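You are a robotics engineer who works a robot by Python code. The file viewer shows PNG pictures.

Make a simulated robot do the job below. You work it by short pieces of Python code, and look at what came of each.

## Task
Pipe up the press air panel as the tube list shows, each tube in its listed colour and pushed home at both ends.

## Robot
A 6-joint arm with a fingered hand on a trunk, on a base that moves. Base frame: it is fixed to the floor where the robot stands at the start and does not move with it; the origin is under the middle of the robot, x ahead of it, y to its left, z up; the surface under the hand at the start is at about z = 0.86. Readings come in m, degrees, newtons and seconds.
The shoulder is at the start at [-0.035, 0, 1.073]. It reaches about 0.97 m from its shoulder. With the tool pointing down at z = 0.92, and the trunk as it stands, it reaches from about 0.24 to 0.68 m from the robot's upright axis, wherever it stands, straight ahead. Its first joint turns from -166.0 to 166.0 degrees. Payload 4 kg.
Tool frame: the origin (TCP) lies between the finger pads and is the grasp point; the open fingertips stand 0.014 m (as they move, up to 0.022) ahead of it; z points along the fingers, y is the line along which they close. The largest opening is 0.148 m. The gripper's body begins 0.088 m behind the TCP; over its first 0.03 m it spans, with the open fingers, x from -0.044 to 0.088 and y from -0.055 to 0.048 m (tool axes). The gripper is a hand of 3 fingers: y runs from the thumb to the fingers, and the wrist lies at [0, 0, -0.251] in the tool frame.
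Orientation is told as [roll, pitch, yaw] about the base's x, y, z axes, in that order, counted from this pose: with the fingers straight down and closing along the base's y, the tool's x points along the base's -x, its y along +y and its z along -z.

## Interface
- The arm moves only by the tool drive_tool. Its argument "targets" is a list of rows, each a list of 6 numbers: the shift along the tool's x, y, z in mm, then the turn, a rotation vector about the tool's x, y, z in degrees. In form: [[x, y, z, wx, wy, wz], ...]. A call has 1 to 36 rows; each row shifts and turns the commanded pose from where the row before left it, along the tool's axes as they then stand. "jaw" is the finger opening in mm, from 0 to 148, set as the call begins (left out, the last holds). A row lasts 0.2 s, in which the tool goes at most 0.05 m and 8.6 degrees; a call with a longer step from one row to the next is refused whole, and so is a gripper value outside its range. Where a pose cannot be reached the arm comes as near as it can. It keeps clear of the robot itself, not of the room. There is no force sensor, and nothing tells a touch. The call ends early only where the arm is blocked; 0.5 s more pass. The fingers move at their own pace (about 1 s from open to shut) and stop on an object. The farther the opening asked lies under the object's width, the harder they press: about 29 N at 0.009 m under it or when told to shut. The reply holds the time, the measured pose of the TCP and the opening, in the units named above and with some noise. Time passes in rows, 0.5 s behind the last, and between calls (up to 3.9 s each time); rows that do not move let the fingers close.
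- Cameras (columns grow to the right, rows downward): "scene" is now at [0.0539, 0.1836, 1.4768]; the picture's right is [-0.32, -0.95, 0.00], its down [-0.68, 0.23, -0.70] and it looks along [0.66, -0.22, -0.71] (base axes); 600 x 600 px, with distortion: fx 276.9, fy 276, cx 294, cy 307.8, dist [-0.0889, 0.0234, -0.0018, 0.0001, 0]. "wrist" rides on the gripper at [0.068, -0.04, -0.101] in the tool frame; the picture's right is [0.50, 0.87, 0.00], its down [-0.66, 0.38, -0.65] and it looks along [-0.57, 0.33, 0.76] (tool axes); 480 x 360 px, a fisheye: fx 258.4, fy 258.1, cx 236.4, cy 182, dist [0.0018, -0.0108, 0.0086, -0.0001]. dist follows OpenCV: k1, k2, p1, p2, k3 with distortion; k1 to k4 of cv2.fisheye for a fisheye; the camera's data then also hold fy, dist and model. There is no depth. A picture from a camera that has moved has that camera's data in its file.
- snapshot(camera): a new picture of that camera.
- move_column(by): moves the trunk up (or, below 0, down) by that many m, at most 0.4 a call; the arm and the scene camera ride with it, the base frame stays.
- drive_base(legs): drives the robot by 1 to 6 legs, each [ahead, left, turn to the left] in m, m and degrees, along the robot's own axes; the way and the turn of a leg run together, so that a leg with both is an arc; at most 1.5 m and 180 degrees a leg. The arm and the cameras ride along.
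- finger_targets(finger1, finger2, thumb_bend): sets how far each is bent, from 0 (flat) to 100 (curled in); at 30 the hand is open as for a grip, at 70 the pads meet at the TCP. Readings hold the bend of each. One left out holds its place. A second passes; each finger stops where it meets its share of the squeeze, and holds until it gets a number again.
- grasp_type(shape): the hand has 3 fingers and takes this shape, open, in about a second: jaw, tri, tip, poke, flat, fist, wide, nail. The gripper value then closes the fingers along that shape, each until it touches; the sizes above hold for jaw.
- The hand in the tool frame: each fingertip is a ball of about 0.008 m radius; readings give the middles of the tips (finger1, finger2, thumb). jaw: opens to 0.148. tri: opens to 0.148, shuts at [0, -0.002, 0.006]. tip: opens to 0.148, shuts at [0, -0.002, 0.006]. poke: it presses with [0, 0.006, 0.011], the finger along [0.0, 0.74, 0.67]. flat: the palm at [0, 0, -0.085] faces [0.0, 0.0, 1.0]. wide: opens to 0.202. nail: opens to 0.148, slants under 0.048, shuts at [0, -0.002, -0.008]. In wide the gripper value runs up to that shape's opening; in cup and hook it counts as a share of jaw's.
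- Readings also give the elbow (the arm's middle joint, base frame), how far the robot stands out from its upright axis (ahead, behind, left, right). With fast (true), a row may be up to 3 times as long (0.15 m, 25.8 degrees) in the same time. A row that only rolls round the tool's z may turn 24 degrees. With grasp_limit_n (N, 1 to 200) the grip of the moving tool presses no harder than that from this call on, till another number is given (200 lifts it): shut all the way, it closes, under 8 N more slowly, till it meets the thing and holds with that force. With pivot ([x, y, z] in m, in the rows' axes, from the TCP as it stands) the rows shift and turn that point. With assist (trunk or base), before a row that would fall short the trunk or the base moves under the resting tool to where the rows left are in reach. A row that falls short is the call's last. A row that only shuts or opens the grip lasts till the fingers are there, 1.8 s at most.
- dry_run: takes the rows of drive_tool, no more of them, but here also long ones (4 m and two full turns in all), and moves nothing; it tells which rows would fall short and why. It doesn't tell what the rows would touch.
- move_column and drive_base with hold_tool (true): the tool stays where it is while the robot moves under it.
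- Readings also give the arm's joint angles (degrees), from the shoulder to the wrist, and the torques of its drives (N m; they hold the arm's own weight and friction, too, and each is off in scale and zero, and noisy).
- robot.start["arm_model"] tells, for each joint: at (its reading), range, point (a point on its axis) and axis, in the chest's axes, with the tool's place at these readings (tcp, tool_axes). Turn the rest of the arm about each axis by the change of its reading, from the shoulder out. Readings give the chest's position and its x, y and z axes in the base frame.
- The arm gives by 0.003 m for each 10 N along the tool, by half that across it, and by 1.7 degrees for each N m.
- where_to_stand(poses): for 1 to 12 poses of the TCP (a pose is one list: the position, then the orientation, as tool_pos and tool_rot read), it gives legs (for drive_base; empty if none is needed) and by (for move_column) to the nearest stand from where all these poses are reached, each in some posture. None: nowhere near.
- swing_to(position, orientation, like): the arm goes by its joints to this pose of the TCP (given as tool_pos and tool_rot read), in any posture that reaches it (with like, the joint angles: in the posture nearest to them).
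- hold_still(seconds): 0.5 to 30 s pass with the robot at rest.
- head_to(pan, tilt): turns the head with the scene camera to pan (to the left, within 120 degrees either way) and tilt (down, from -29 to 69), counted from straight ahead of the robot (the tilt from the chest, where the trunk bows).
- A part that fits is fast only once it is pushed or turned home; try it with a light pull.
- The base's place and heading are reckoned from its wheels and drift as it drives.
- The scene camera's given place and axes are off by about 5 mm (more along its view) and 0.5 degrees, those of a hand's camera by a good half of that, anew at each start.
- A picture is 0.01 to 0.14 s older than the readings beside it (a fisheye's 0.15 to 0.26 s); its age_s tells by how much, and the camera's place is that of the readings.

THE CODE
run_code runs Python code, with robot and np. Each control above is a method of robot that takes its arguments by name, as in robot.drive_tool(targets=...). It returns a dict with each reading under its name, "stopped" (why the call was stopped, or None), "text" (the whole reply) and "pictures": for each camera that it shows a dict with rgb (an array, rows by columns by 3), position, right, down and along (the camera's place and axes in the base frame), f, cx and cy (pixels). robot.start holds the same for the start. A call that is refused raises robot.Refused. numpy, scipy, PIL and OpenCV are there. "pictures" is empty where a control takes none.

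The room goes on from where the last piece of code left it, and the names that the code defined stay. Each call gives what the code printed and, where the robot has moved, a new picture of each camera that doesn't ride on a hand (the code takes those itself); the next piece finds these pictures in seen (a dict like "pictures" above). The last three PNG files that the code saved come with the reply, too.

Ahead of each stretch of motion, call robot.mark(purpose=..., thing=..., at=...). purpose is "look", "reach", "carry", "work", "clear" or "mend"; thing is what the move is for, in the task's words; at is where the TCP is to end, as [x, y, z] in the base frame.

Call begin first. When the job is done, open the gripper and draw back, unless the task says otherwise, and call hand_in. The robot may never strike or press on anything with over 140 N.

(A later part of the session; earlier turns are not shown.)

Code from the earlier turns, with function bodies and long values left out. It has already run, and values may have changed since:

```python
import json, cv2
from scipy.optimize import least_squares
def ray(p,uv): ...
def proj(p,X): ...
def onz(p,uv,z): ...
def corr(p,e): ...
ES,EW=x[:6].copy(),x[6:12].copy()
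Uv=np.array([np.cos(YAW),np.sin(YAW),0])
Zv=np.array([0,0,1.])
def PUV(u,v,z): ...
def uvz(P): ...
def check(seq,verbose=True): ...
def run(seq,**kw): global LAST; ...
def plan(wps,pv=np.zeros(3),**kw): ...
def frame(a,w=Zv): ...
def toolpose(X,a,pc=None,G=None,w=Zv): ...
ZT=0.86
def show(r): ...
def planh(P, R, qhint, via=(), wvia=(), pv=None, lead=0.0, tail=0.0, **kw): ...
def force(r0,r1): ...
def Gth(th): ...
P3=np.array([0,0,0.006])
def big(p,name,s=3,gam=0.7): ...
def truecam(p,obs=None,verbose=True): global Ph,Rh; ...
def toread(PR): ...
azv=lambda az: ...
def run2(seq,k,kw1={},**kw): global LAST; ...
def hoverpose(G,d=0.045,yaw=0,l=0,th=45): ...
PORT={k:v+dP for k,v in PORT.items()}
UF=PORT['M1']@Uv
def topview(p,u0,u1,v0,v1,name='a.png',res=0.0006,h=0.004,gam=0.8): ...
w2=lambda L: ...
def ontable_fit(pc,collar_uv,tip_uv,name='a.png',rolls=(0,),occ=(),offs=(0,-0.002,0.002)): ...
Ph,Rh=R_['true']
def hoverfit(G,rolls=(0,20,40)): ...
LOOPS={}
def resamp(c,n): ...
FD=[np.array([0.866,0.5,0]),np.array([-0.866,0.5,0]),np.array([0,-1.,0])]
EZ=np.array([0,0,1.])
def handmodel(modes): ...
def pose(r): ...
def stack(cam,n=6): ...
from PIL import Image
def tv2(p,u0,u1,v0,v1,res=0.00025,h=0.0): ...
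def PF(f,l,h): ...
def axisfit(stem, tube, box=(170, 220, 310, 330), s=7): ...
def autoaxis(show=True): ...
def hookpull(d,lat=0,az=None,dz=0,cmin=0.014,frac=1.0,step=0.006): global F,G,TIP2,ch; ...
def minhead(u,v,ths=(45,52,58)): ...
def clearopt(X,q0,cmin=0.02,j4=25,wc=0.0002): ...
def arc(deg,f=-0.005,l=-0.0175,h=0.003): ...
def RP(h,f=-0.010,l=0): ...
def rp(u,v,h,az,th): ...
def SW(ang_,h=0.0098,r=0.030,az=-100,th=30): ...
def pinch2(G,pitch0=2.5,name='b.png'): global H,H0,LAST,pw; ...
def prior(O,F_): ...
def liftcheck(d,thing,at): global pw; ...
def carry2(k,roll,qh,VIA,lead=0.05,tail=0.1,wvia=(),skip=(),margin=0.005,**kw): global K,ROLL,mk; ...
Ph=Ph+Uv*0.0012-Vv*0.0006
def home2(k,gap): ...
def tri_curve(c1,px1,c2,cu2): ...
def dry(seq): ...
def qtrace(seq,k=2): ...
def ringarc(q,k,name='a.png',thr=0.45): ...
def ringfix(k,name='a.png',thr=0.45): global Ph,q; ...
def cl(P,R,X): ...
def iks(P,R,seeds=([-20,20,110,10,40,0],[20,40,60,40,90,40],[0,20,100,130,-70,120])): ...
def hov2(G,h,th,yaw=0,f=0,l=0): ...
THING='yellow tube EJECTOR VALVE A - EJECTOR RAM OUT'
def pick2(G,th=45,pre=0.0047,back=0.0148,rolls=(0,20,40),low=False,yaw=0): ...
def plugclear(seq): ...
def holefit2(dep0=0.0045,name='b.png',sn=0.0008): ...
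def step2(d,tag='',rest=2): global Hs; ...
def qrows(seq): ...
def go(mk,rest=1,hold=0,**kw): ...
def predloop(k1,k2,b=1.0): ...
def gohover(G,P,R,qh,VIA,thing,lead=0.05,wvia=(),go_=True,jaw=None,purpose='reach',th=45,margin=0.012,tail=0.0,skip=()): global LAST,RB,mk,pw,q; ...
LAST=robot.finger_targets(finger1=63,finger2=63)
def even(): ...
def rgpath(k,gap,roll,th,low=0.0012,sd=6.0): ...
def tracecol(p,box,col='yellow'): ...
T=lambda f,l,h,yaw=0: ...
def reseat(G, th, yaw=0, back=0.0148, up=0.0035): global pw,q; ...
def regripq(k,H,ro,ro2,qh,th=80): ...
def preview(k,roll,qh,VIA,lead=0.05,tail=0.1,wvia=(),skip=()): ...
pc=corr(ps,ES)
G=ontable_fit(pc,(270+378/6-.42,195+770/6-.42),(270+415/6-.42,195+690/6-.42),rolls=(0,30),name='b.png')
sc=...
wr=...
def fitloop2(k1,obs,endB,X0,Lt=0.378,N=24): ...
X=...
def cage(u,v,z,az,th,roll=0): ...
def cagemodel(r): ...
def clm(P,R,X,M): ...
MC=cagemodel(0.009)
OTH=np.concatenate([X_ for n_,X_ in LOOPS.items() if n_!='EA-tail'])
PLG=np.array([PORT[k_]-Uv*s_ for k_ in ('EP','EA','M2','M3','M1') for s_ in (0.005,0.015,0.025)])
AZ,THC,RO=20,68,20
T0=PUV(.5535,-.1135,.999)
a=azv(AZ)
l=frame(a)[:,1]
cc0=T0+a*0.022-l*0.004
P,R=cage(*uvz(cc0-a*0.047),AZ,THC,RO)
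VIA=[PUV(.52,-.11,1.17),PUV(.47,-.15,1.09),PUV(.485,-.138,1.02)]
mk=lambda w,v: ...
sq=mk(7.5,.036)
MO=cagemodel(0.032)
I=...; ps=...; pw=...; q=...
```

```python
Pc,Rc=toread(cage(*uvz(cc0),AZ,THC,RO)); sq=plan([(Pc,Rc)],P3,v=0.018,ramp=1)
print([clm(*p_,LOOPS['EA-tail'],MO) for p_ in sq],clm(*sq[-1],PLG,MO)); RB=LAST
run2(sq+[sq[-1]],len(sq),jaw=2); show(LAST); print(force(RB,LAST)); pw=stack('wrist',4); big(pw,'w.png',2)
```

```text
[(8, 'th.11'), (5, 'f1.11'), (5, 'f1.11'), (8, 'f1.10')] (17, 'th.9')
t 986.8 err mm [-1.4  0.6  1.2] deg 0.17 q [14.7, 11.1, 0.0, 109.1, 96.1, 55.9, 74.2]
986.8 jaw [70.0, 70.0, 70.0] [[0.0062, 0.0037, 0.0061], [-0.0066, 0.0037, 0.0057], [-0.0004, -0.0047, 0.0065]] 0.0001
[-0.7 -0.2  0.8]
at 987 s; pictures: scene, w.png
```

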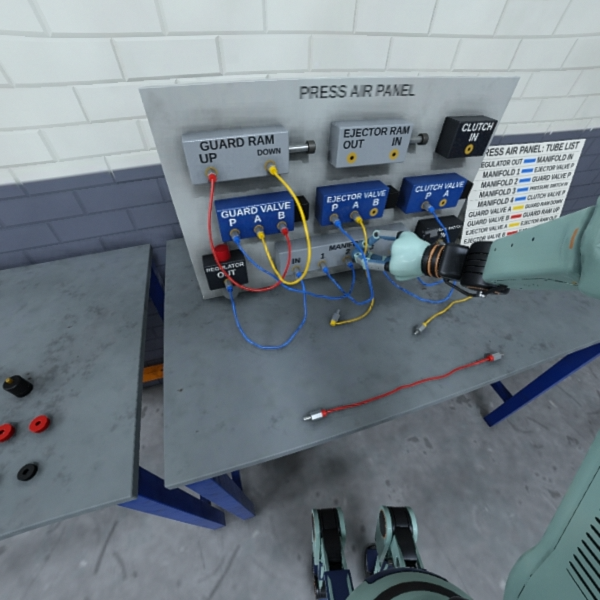

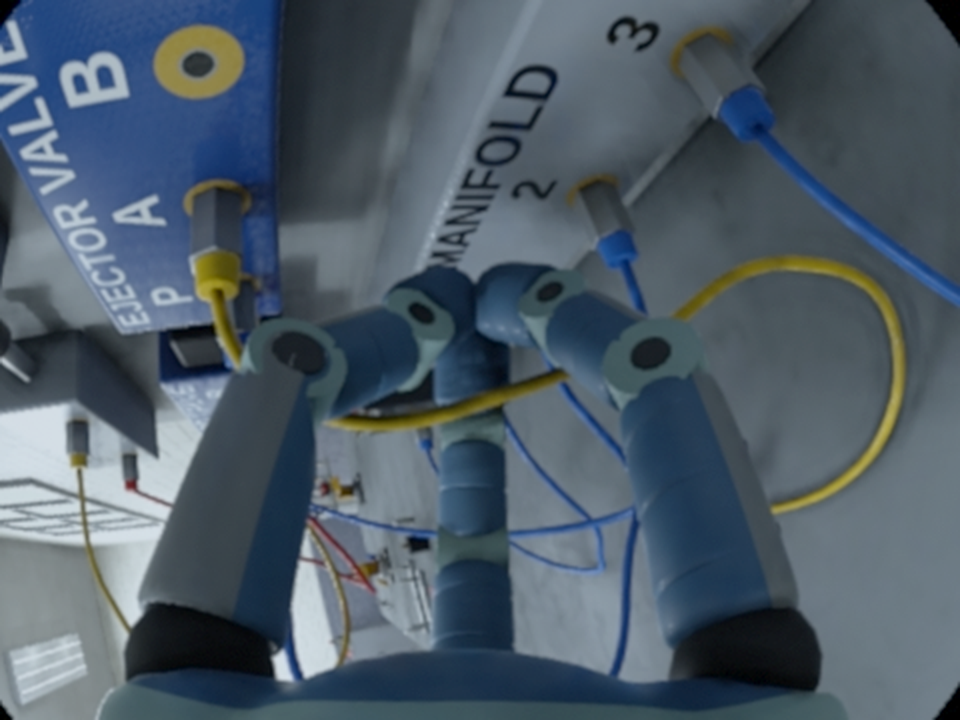

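```python
W=[cage(.50,-.135,1.02,20,68,20),cage(.42,-.145,1.065,18,64,16),cage(.375,-.16,1.095,20,58,12)]
mk=lambda w,v: plan(W,P3,w=w,v=v*0.5); sq=mk(7.5,.04); print(check(sq),[clm(*p_,OTH,MC)[0] for p_ in sq]); RB=LAST
go(mk,rest=1); show(LAST); pw=stack('wrist',3); big(pw,'w.png',2); ps=stack('scene',3)
Image.fromarray(ps['rgb'][195:400,300:560]).resize((1300,1025),Image.BICUBIC).save('b.png')
```

```text
rows 14 ok True ikerr 0.0 qend [ 42. -12. 117.  70.  77.  84.] min [ 15. -12. 109.  70.  56.  74.] max [ 42.  11. 122.  96.  77.  84.] step [3. 3. 2. 4. 3. 2.] zmin 0.9699 umax 0.5793
True [43, 42, 40, 38, 42, 47, 52, 58, 67, 78, 92, 108, 122, 126]
t 990.0 err mm [ 1.6 -2.1 -0.8] deg 0.22 q [41.8, -11.9, 0.0, 117.2, 70.3, 77.2, 83.6]
990.0 jaw [71.0, 71.0, 70.0] [[0.0051, 0.0037, 0.0069], [-0.0051, 0.0044, 0.0052], [0.0004, -0.0041, 0.0056]] 0.0001
at 991 s; pictures: scene, w.png, b.png
```

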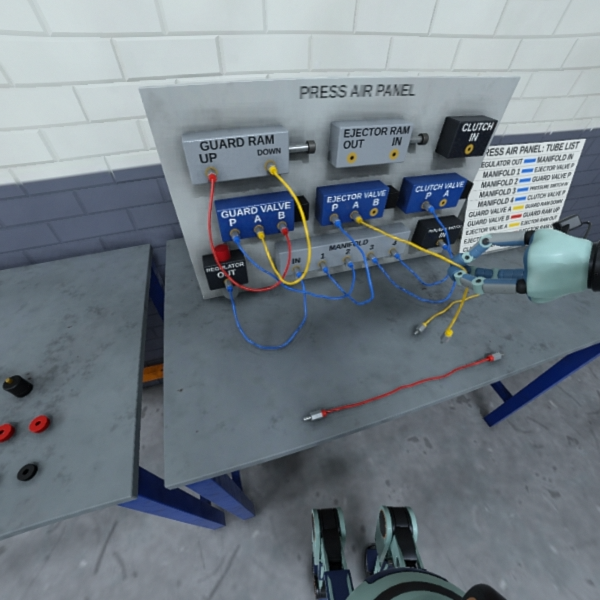

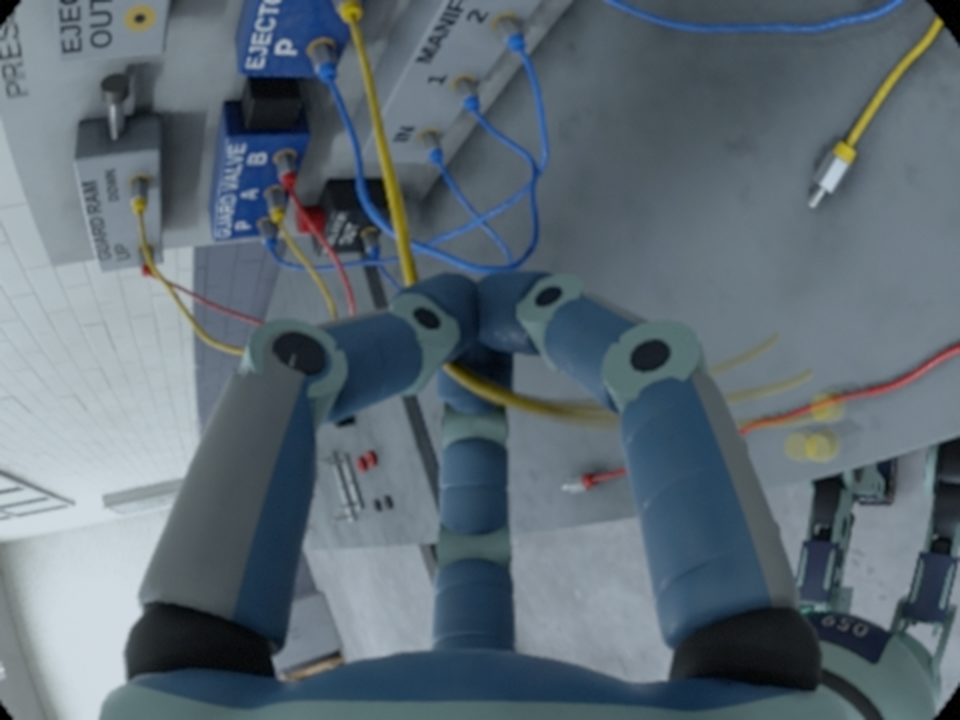

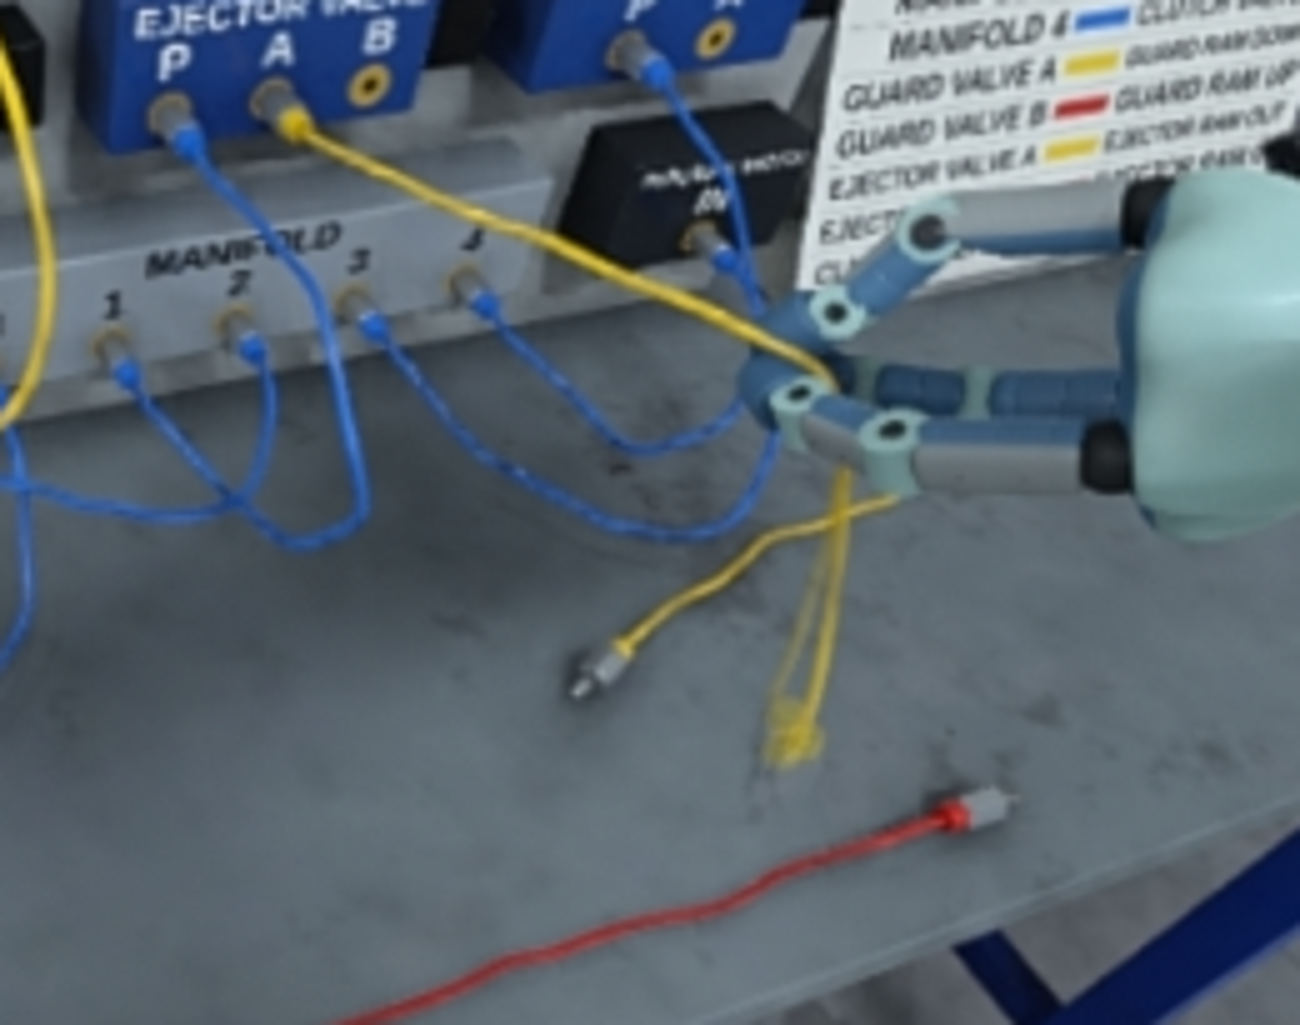

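```python
pw=stack('wrist',10); ps=stack('scene',10); q=truecam(pw); pc=corr(ps,ES); big(pw,'w.png',2)
Image.fromarray(ps['rgb'][195:400,300:560]).resize((1300,1025),Image.BICUBIC).save('b.png')
def tri2p(c1,p1,c2,p2):
    d1=ray(c1,np.array([p1],float))[0]; d2=ray(c2,np.array([p2],float))[0]; t=np.linalg.lstsq(np.c_[d1,-d2],c2['position']-c1['position'],rcond=None)[0]; A_=c1['position']+d1*t[0]; B_=c2['position']+d2*t[1]; return (A_+B_)/2,np.linalg.norm(A_-B_)
X_,e_=tri2p(q,(408,216),pc,(458.3,342.5)); print(uvz(X_),e_,uvz(Ph+Rh@P3))
```

```text
rings ['EO'] true-read uvz mm [ 1.3 -1.6 -0.1] deg 0.17
[ 0.3096 -0.1829  0.9695] 0.0029610073316748606 [ 0.3773 -0.164   1.0941]
at 997 s; pictures: w.png, b.png
```

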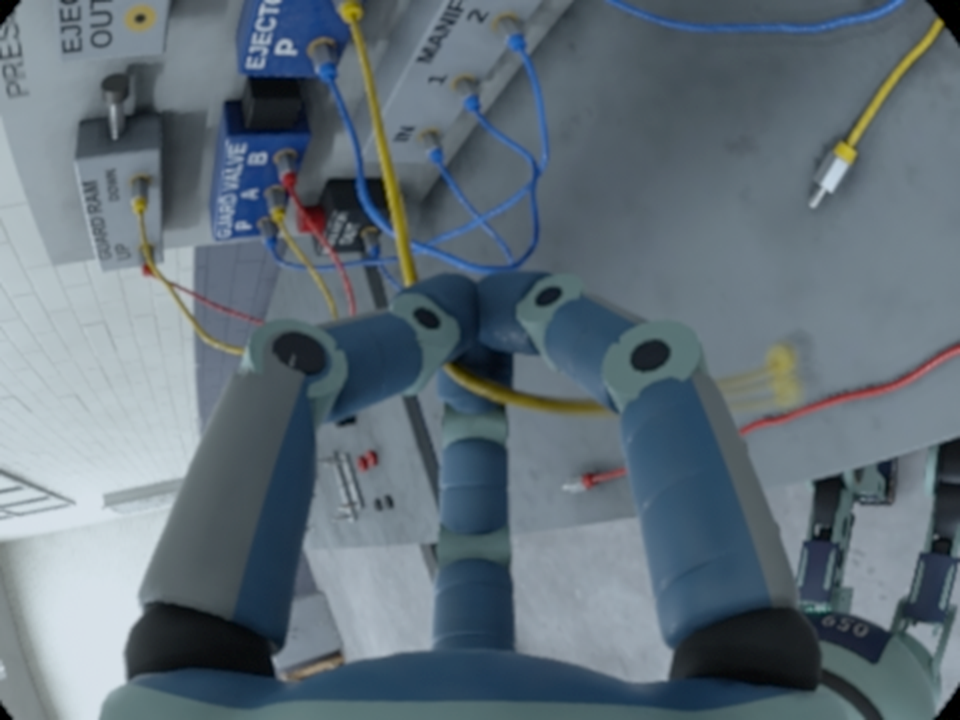

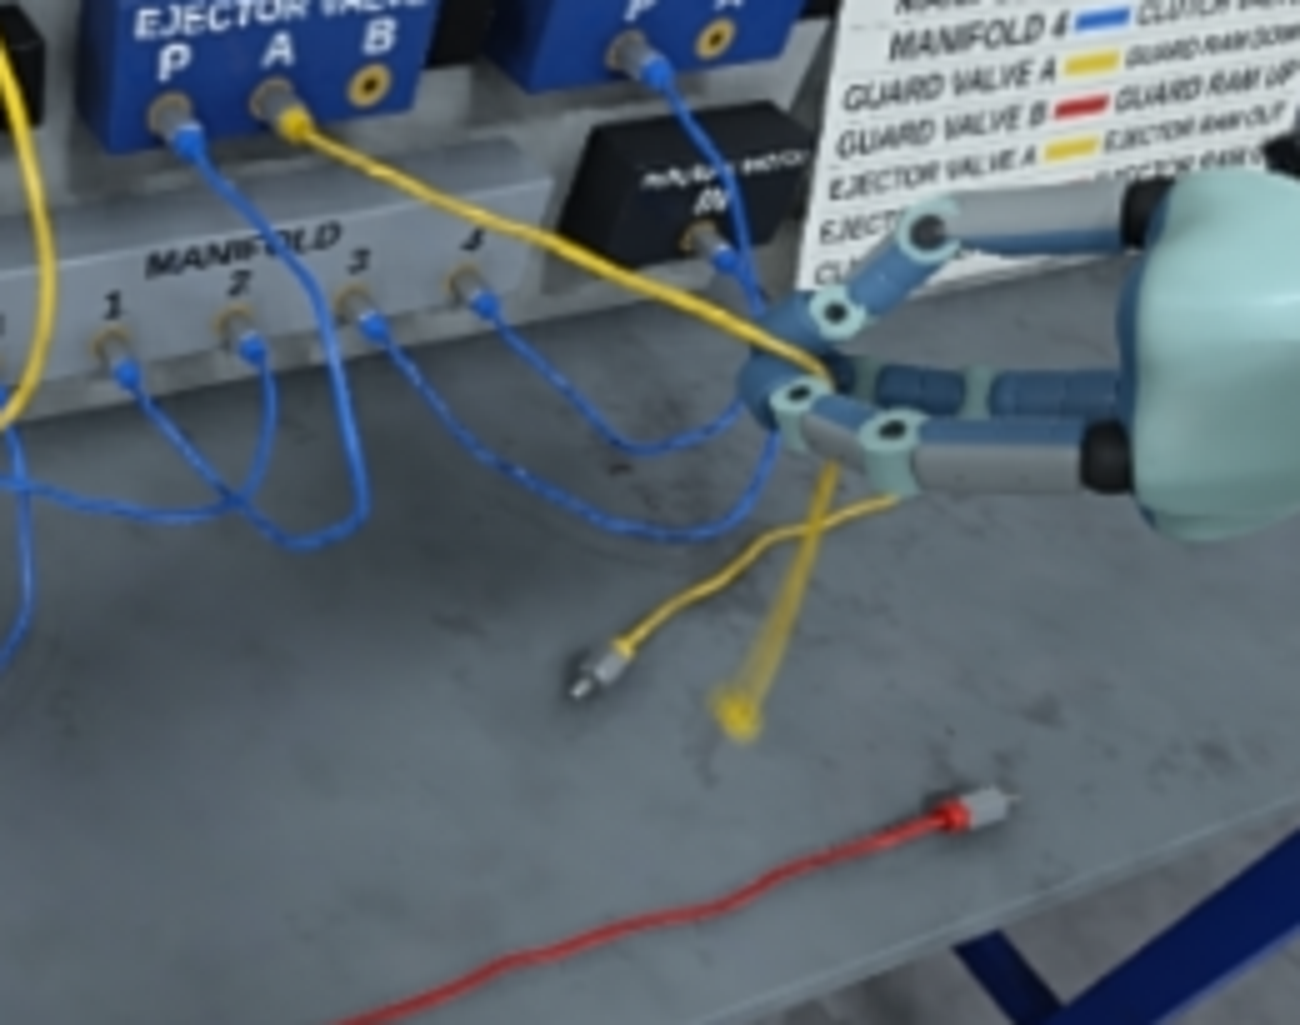

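```python
X_,e_=tri2p(q,(391,186),pc,(447.3,338.3)); print(uvz(X_),e_,'rel. hook',uvz(X_-Ph-Rh@P3).round(3))
W=[cage(.385,-.24,1.06,30,55,8),cage(.387,-.282,1.01,35,52,5),cage(.387,-.285,.985,36,50,3)]
mk=lambda w,v: plan(W,P3,w=w,v=v*0.45); sq=mk(7.5,.04); print(check(sq),dry(sq),[clm(*p_,OTH,MC)[0] for p_ in sq]); qtrace(sq,3)
print([round(float(np.linalg.norm(w_[0]+w_[1]@P3-PUV(.59,-.107,1.062))),3) for w_ in [pose(LAST)]+W])
```

```text
[ 0.3323 -0.1754  0.9613] 0.006520562919604624 rel. hook [-0.045 -0.011 -0.133]
rows 12 ok True ikerr 0.0 qend [45. 14. 97. 59. 81. 62.] min [ 42. -12.  96.  59.  77.  62.] max [ 46.  14. 117.  70.  85.  84.] step [1. 3. 3. 1. 2. 3.] zmin 0.9684 umax 0.3997
True True [129, 136, 146, 155, 141, 128, 116, 106, 97, 92, 91, 91]
0 [ 42. -11. 116.  70.  78.  83.] [ 0.372 -0.167  1.087] az 18 el 13
3 [ 44.  -2. 108.  66.  82.  77.] [ 0.378 -0.213  1.07 ] az 24 el 11
6 [45.  7. 99. 62. 85. 72.] [ 0.382 -0.258  1.041] az 30 el 9
9 [45. 14. 96. 59. 83. 65.] [ 0.383 -0.286  0.997] az 35 el 6
11 [45. 14. 97. 59. 81. 62.] [ 0.383 -0.288  0.979] az 36 el 5
[0.223, 0.244, 0.273, 0.281]
at 1001 s; pictures: scene
```

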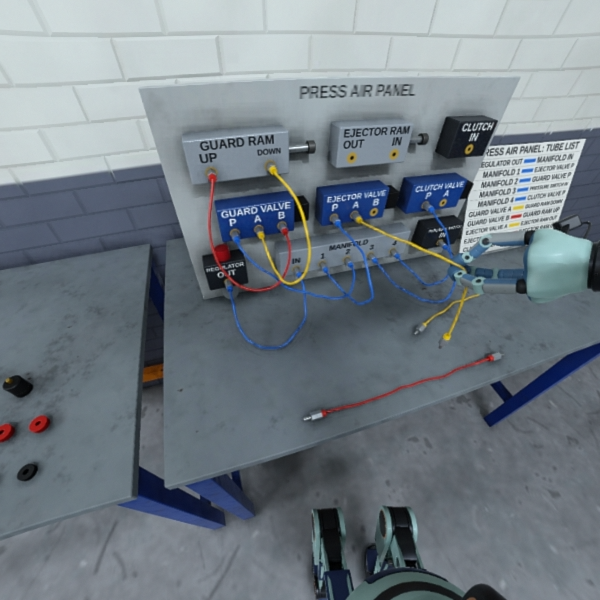

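```python
W=[cage(.385,-.235,1.06,30,55,8),cage(.39,-.275,1.015,35,52,5),cage(.392,-.28,.988,36,50,3)]
mk=lambda w,v: plan(W,P3,w=w,v=v*0.35); go(mk,rest=2)
pw=stack('wrist',4); ps=stack('scene',4); q=truecam(pw); pc=corr(ps,ES); big(pw,'w.png',2)
Image.fromarray(ps['rgb'][230:400,360:560]).resize((1200,1020),Image.BICUBIC).save('b.png')
```

```text
t 1008.3 err mm [1.2 1.7 0.2] deg 0.57 q [43.4, 13.9, 0.0, 96.6, 58.4, 80.9, 64.0]
rings [] true-read uvz mm [-0.5 -2.  -1.3] deg 0.26
at 1009 s; pictures: scene, w.png, b.png
```

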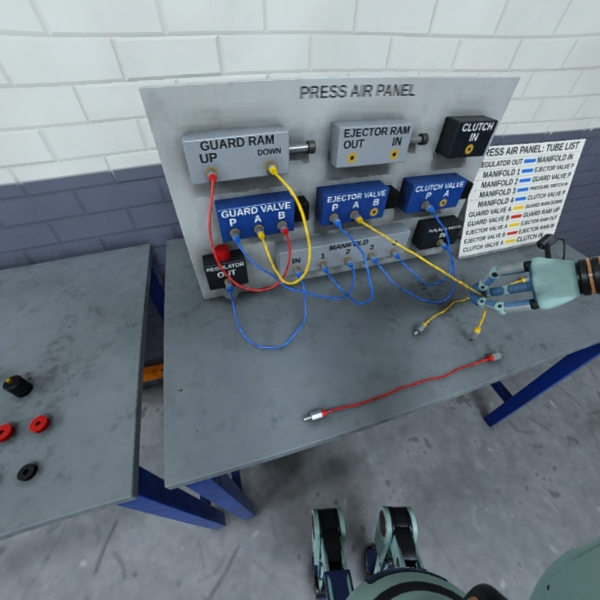

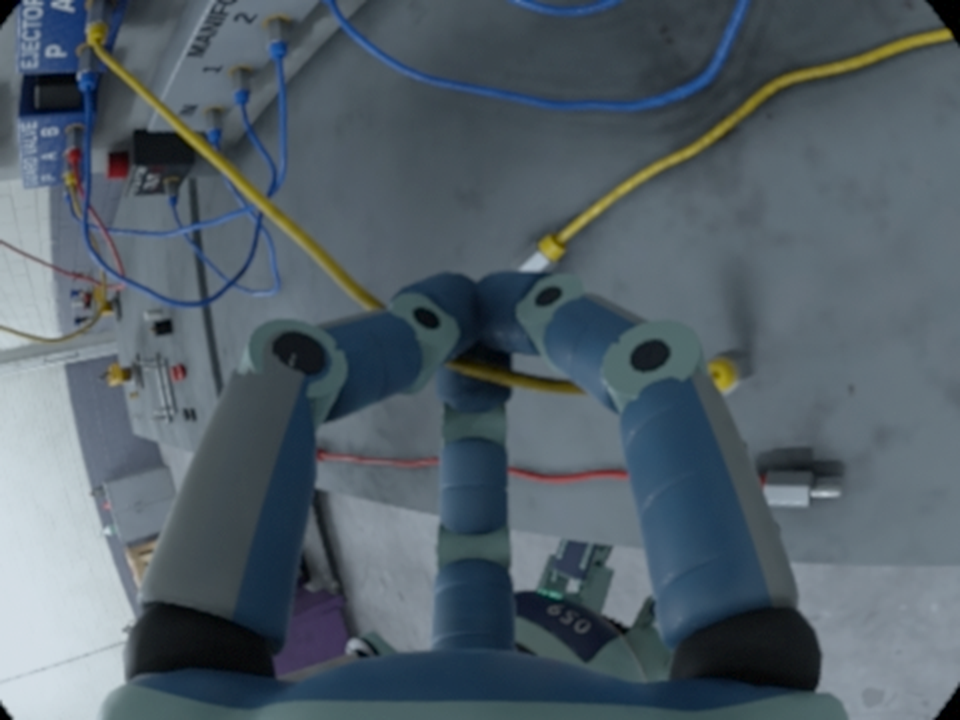

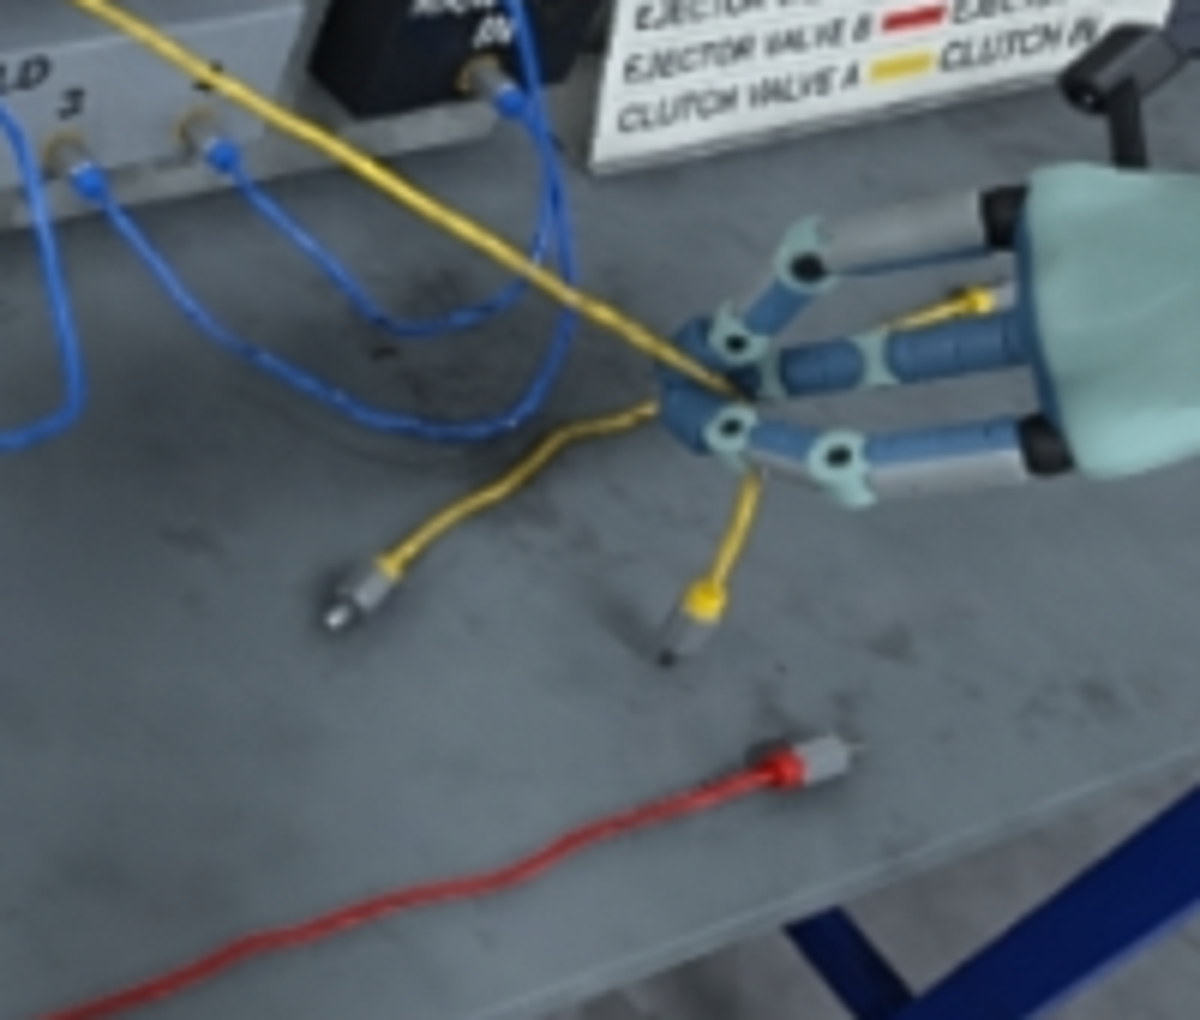

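```python
X_,e_=tri2p(q,(361.3,187.3),pc,(360+705/6-.42,230+600/6-.42)); print('collar',uvz(X_),e_,'hook',uvz(Ph+Rh@P3))
print('tip',uvz(onz(pc,[(360+667/6-.42,230+657/6-.42)],ZT+.003)))
```

```text
collar [ 0.3597 -0.314   0.8977] 7.69772806360893e-05 hook [ 0.3931 -0.2807  0.987 ]
tip [[ 0.3582 -0.3149  0.8642]]
at 1009 s; pictures: none, as the robot has not moved
```

```python
W=[cage(.391,-.25,.984,33,50,2),cage(.389,-.215,.96,30,48,0),cage(.388,-.202,.935,28,46,0)]
mk=lambda w,v: plan(W,P3,w=w,v=v*0.3); go(mk,rest=1)
pw=stack('wrist',3); ps=stack('scene',4); q=truecam(pw); big(pw,'w.png',2); topview(ps,0.27,0.50,-0.40,-0.10,name='a.png',res=0.0003)
```

```text
t 1011.4 err mm [ 0.3 -2.4 -0.6] deg 0.21 q [35.9, 2.5, 0.0, 120.1, 65.6, 60.0, 58.5]
rings [] true-read uvz mm [-1.4 -1.3 -1. ] deg 0.37
at 1011 s; pictures: scene, w.png, a.png
```

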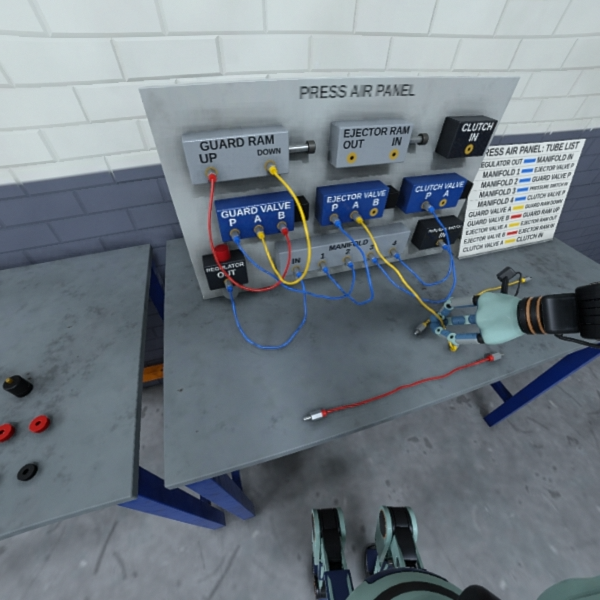

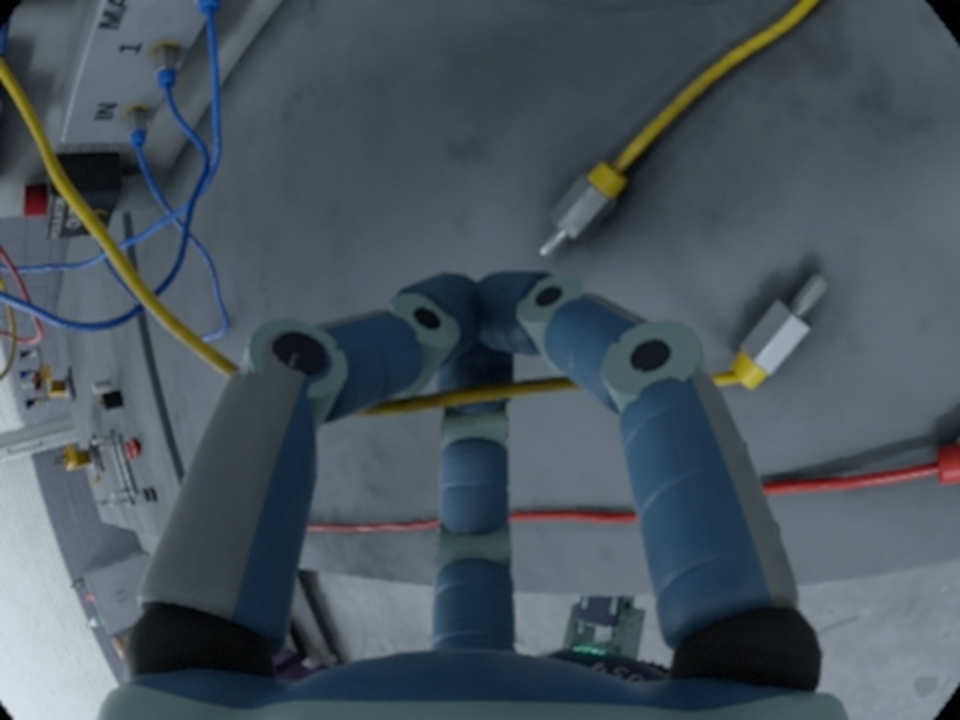

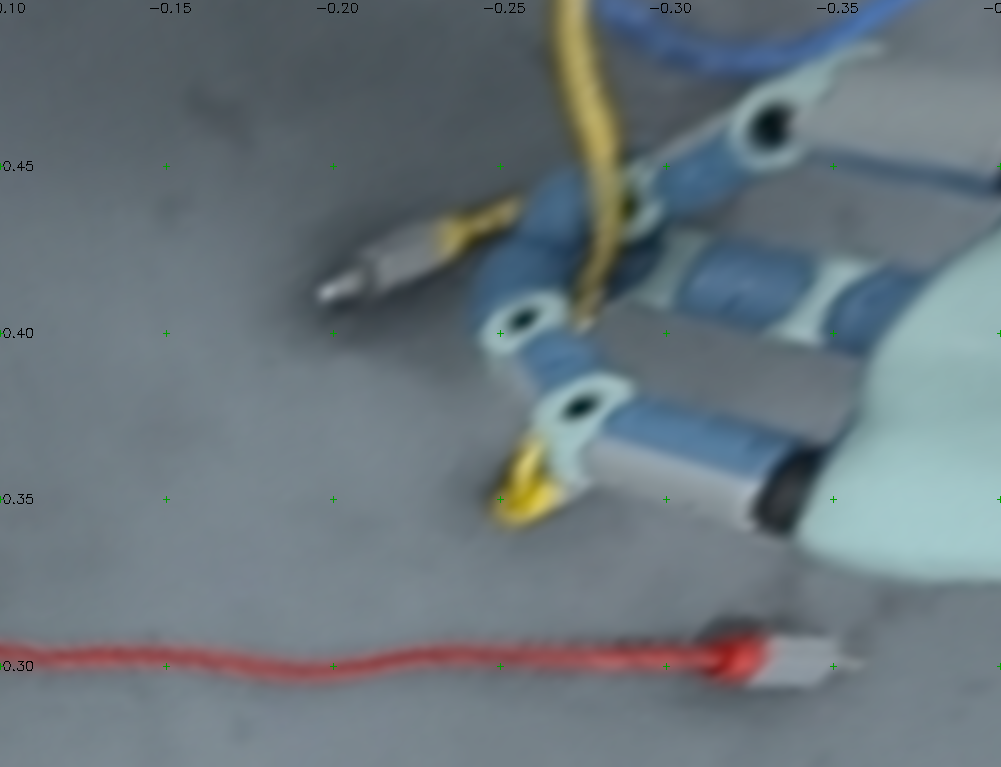

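```python
P0,R0_=pose(LAST); a=azv(28)
sq=[(P0,R0_)]*2+plan([(P0-a*0.02+Zv*0.008,R0_),(P0-a*0.05+Zv*0.05,R0_)],v=0.018); assert dry(sq)
run(sq,jaw=56); show(LAST)
pw=stack('wrist',6); ps=stack('scene',6); q=truecam(pw); big(pw,'w.png',2); Image.fromarray(tv2(q,0.28,0.46,-0.36,-0.14,res=0.0002,h=0.005)).save('a.png')
```

```text
t 1014.3 err mm [-0.5  1.4  0.3] deg 0.1 q [44.8, -1.9, 0.0, 117.5, 60.0, 70.0, 61.4]
1014.3 jaw [55.0, 55.0, 55.0] [[0.0309, 0.0184, 0.0056], [-0.0311, 0.0176, 0.0064], [0.0004, -0.0359, 0.0065]] 0.0542
rings [] true-read uvz mm [-1.6 -1.   1. ] deg 0.29
at 1014 s; pictures: scene, w.png, a.png
```

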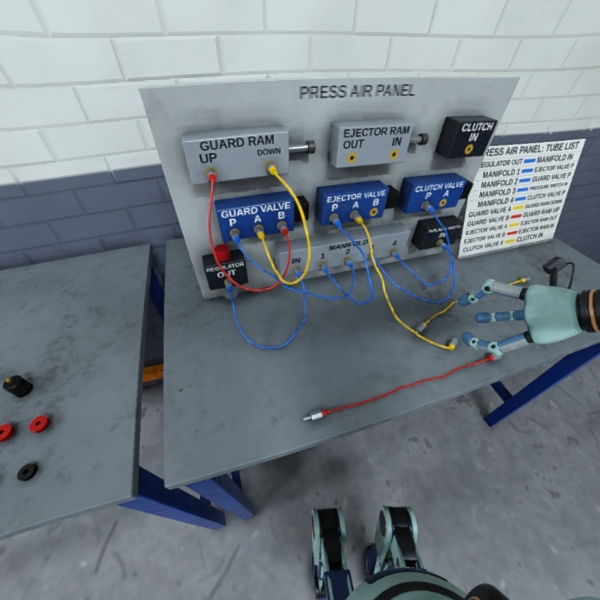

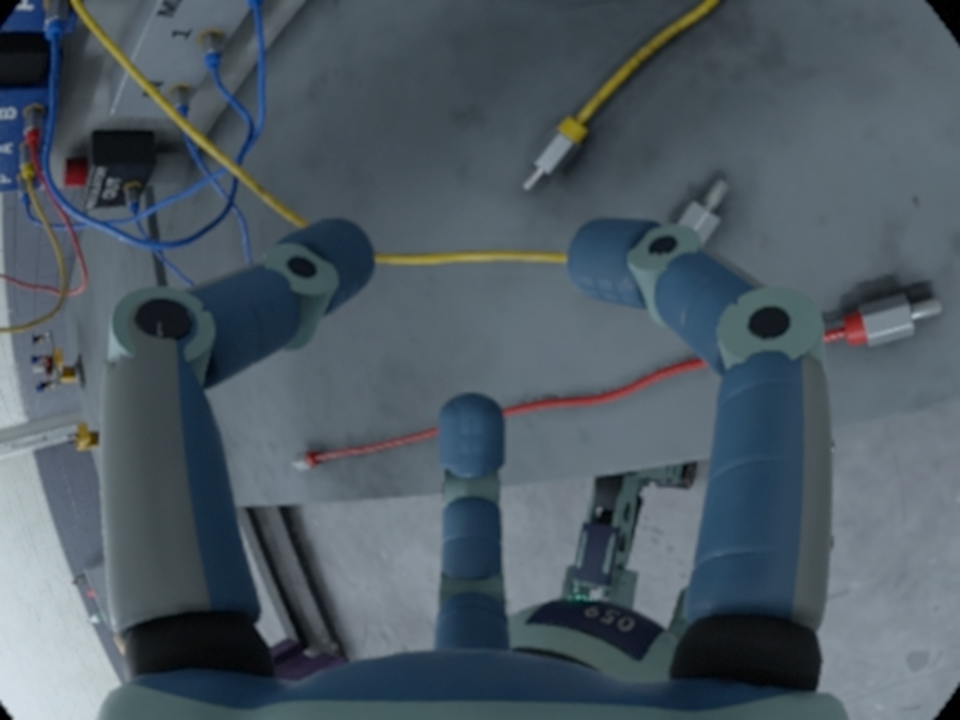

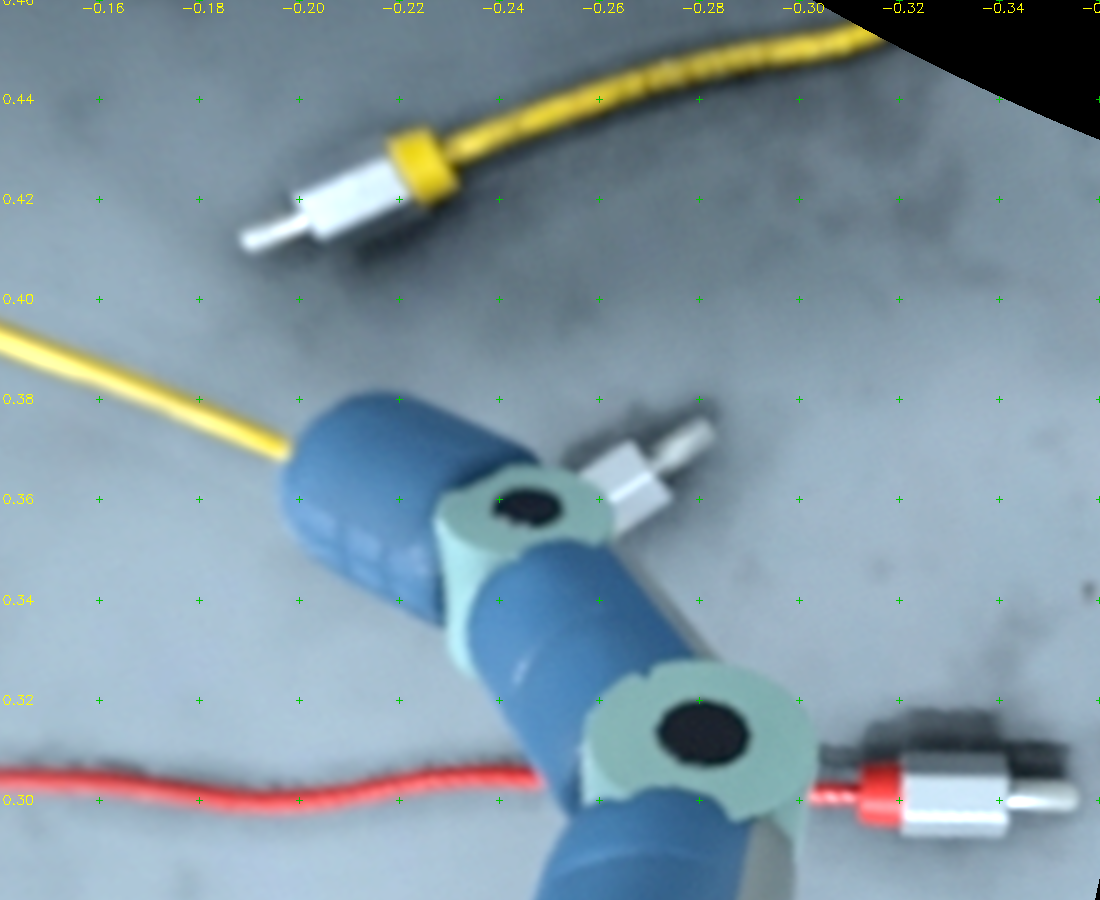

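```python
pc=corr(ps,ES); G=ontable_fit(pc,proj(pc,PUV(.350,-.250,ZT+.007))[0],proj(pc,PUV(.374,-.282,ZT+.007))[0],rolls=(0,30),name='b.png')
sc=np.array([(363,226),(367,236),(371,249),(375,262),(380,275),(384,290),(392,308),(404,324),(420,337),(435,345),(447,347)],float)
X=fitloop2('EA',[(pc,sc),(q,w2([(90,20),(140,85),(190,132),(245,175),(300,222)])),(q,w2([(380,260),(470,257),(560,259)]))],G['O']-G['a']*0.027,[PUV(.55,-.11,1.03),PUV(.50,-.125,.95),PUV(.43,-.15,.89),PUV(.38,-.19,.87)]); print(uvz(X[::2]).round(3).tolist())
G=dict(O=PUV(.3655,-.2705,ZT+.0074),a=azv(-53),roll=0)
for th in (46,43,40,36):
    for yaw in (0,-4):
        print(th,yaw,[iks(*hoverpose(G,d,yaw=yaw,th=th)) for d in (0.045,0)],cl(*hoverpose(G,0,yaw=yaw,th=th),LOOPS['EA-tail'][:-2]))
```

```text
O uvz [ 0.3627 -0.2702  0.8681] az -67.7 init az -53.1 roll 32 rms 12.2
[[0.59, -0.107, 1.062], [0.559, -0.106, 1.055], [0.533, -0.106, 1.038], [0.506, -0.106, 1.02], [0.481, -0.109, 1.001], [0.457, -0.112, 0.98], [0.432, -0.118, 0.961], [0.403, -0.124, 0.951], [0.391, -0.143, 0.931], [0.383, -0.166, 0.91], [0.373, -0.19, 0.892], [0.363, -0.216, 0.877], [0.352, -0.245, 0.868]]
46 0 [[[5, -11, 141, -98, 21, -58], [5, -11, 141, 82, -21, 122]], [[8, -3, 138, -115, 21, -42], [8, -3, 138, 65, -21, 138]]] (-6, 'f2')
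46 -4 [[[2, -10, 140, -92, 26, -60], [2, -10, 140, 88, -26, 120]], [[6, -2, 137, -106, 24, -46], [6, -2, 137, 74, -24, 134]]] (-6, 'f2')
43 0 [[[6, -11, 139, -84, 19, -72], [6, -11, 139, 96, -19, 108]], [[9, -3, 136, -104, 17, -54], [9, -3, 136, 76, -17, 126]]] (-4, 'f2')
43 -4 [[[4, -10, 137, -81, 23, -72], [4, -10, 137, 99, -23, 108]], [[7, -3, 135, -96, 21, -57], [7, -3, 135, 84, -21, 123]]] (-3, 'f2')
40 0 [[[8, -11, 136, -68, 18, -89], [8, -11, 136, 112, -18, 91]], [[10, -3, 134, -88, 15, -70], [10, -3, 134, 92, -15, 110]]] (-2, 'f2')
40 -4 [[[6, -10, 135, -68, 22, -85], [6, -10, 135, 112, -22, 95]], [[8, -3, 133, -83, 19, -71], [8, -3, 133, 97, -19, 109]]] (-1, 'f2')
36 0 [[[10, -10, 133, -47, 19, -111], [10, -10, 133, 133, -19, 69]], [[11, -3, 131, -62, 14, -97], [11, -3, 131, 118, -14, 83]]] (0, 'f2')
36 -4 [[[8, -9, 132, -51, 22, -103], [8, -9, 132, 129, -22, 77]], [[10, -2, 130, -63, 18, -92], [10, -2, 130, 117, -18, 88]]] (2, 'f2')
at 1014 s; pictures: b.png
```

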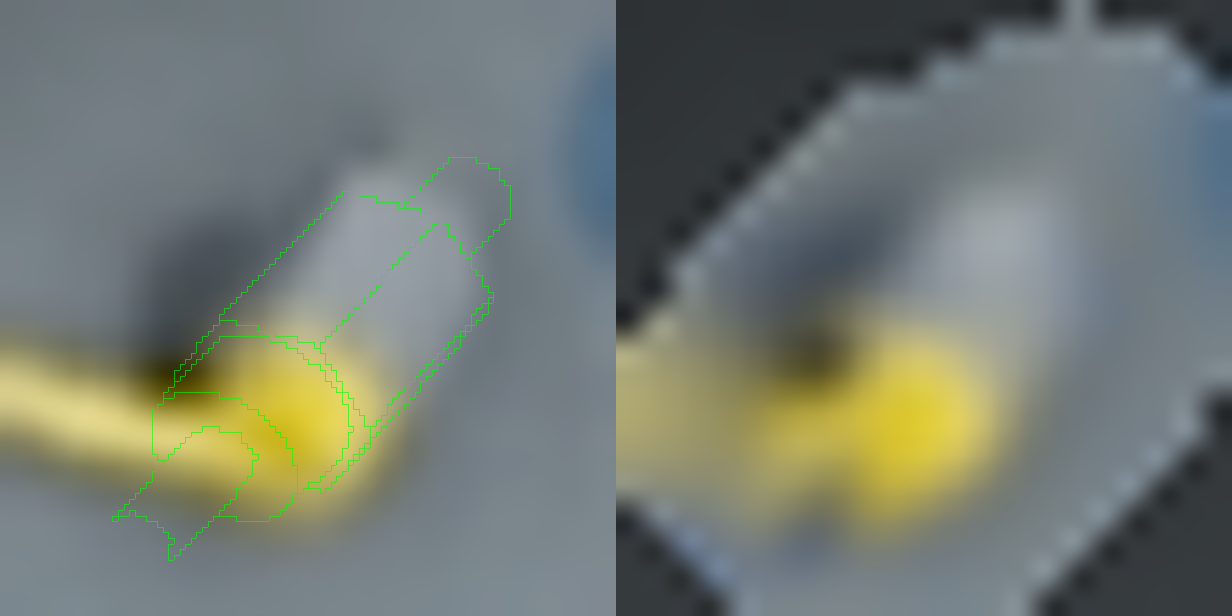

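```python
P,R=hoverpose(G,0.045,th=40); VIA=[PUV(.345,-.25,.975)]
gohover(G,P,R,[8,-11,136,112,-18,91],VIA,THING,lead=0.0,tail=0.1,th=40,go_=False)
if gohover(G,P,R,[8,-11,136,112,-18,91],VIA,THING,lead=0.0,tail=0.1,th=40,jaw=34,purpose='mend',margin=0.005):
    G=hoverfit(G); Image.fromarray(tv2(q,0.28,0.46,-0.34,-0.14,res=0.0002,h=0.004)).save('b.png')
```

```text
rows 14 ok True ikerr 0.0 qend [  8. -11. 136. 112. -18.  91.] min [  8. -18. 118.  60. -18.  61.] max [ 45.  -2. 139. 112.  70.  91.] step [5. 3. 3. 6. 9. 3.] zmin 0.8976 umax 0.3638
panel clearance mm 257.3 (12, 't2')
loop EA-tail 21 mm (13, 'f2', [0.365, -0.21, 0.88])
loops 0.021
0 [ 44.  -2. 118.  61.  69.  62.] [ 0.339 -0.23   0.979] az 26 el 1
2 [ 44.  -7. 124.  67.  58.  66.] [ 0.342 -0.24   0.978] az 14 el 2
4 [ 40. -12. 131.  75.  44.  70.] [ 0.344 -0.248  0.976] az 0 el 3
6 [ 34. -16. 136.  84.  29.  75.] [ 0.345 -0.25   0.973] az -14 el 4
8 [ 25. -18. 139.  94.  12.  81.] [ 0.345 -0.249  0.961] az -29 el 4
10 [ 15. -16. 138. 104.  -5.  86.] [ 0.344 -0.247  0.941] az -43 el 1
12 [  8. -12. 136. 112. -18.  91.] [ 0.342 -0.241  0.916] az -53 el -4
13 [  8. -11. 136. 112. -18.  91.] [ 0.341 -0.238  0.907] az -53 el -5
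rows 14 ok True ikerr 0.0 qend [  8. -11. 136. 112. -18.  91.] min [  8. -18. 118.  60. -18.  61.] max [ 45.  -2. 139. 112.  70.  91.] step [5. 3. 3. 6. 9. 3.] zmin 0.8976 umax 0.3638
panel clearance mm 257.3 (12, 't2')
loop EA-tail 21 mm (13, 'f2', [0.365, -0.21, 0.88])
loops 0.021
t 1017.5 err mm [-1.2 -1.  -0.3] deg 0.23 q [8.1, -11.3, 0.0, 136.4, 111.0, -17.5, 91.7]
rings [] true-read uvz mm [-0.3 -0.7  0.3] deg 0.04
O uvz [ 0.3664 -0.2715  0.8684] az -56.0 init az -53.0 roll 49 rms 2.5
tips in plug frame (fwd,left,up) [[-42.9, -22.2, 37.3], [-45.3, 13.5, 37.3]] hand yaw vs plug 2.9
at 1019 s; pictures: scene, w.png, a.png, b.png
```

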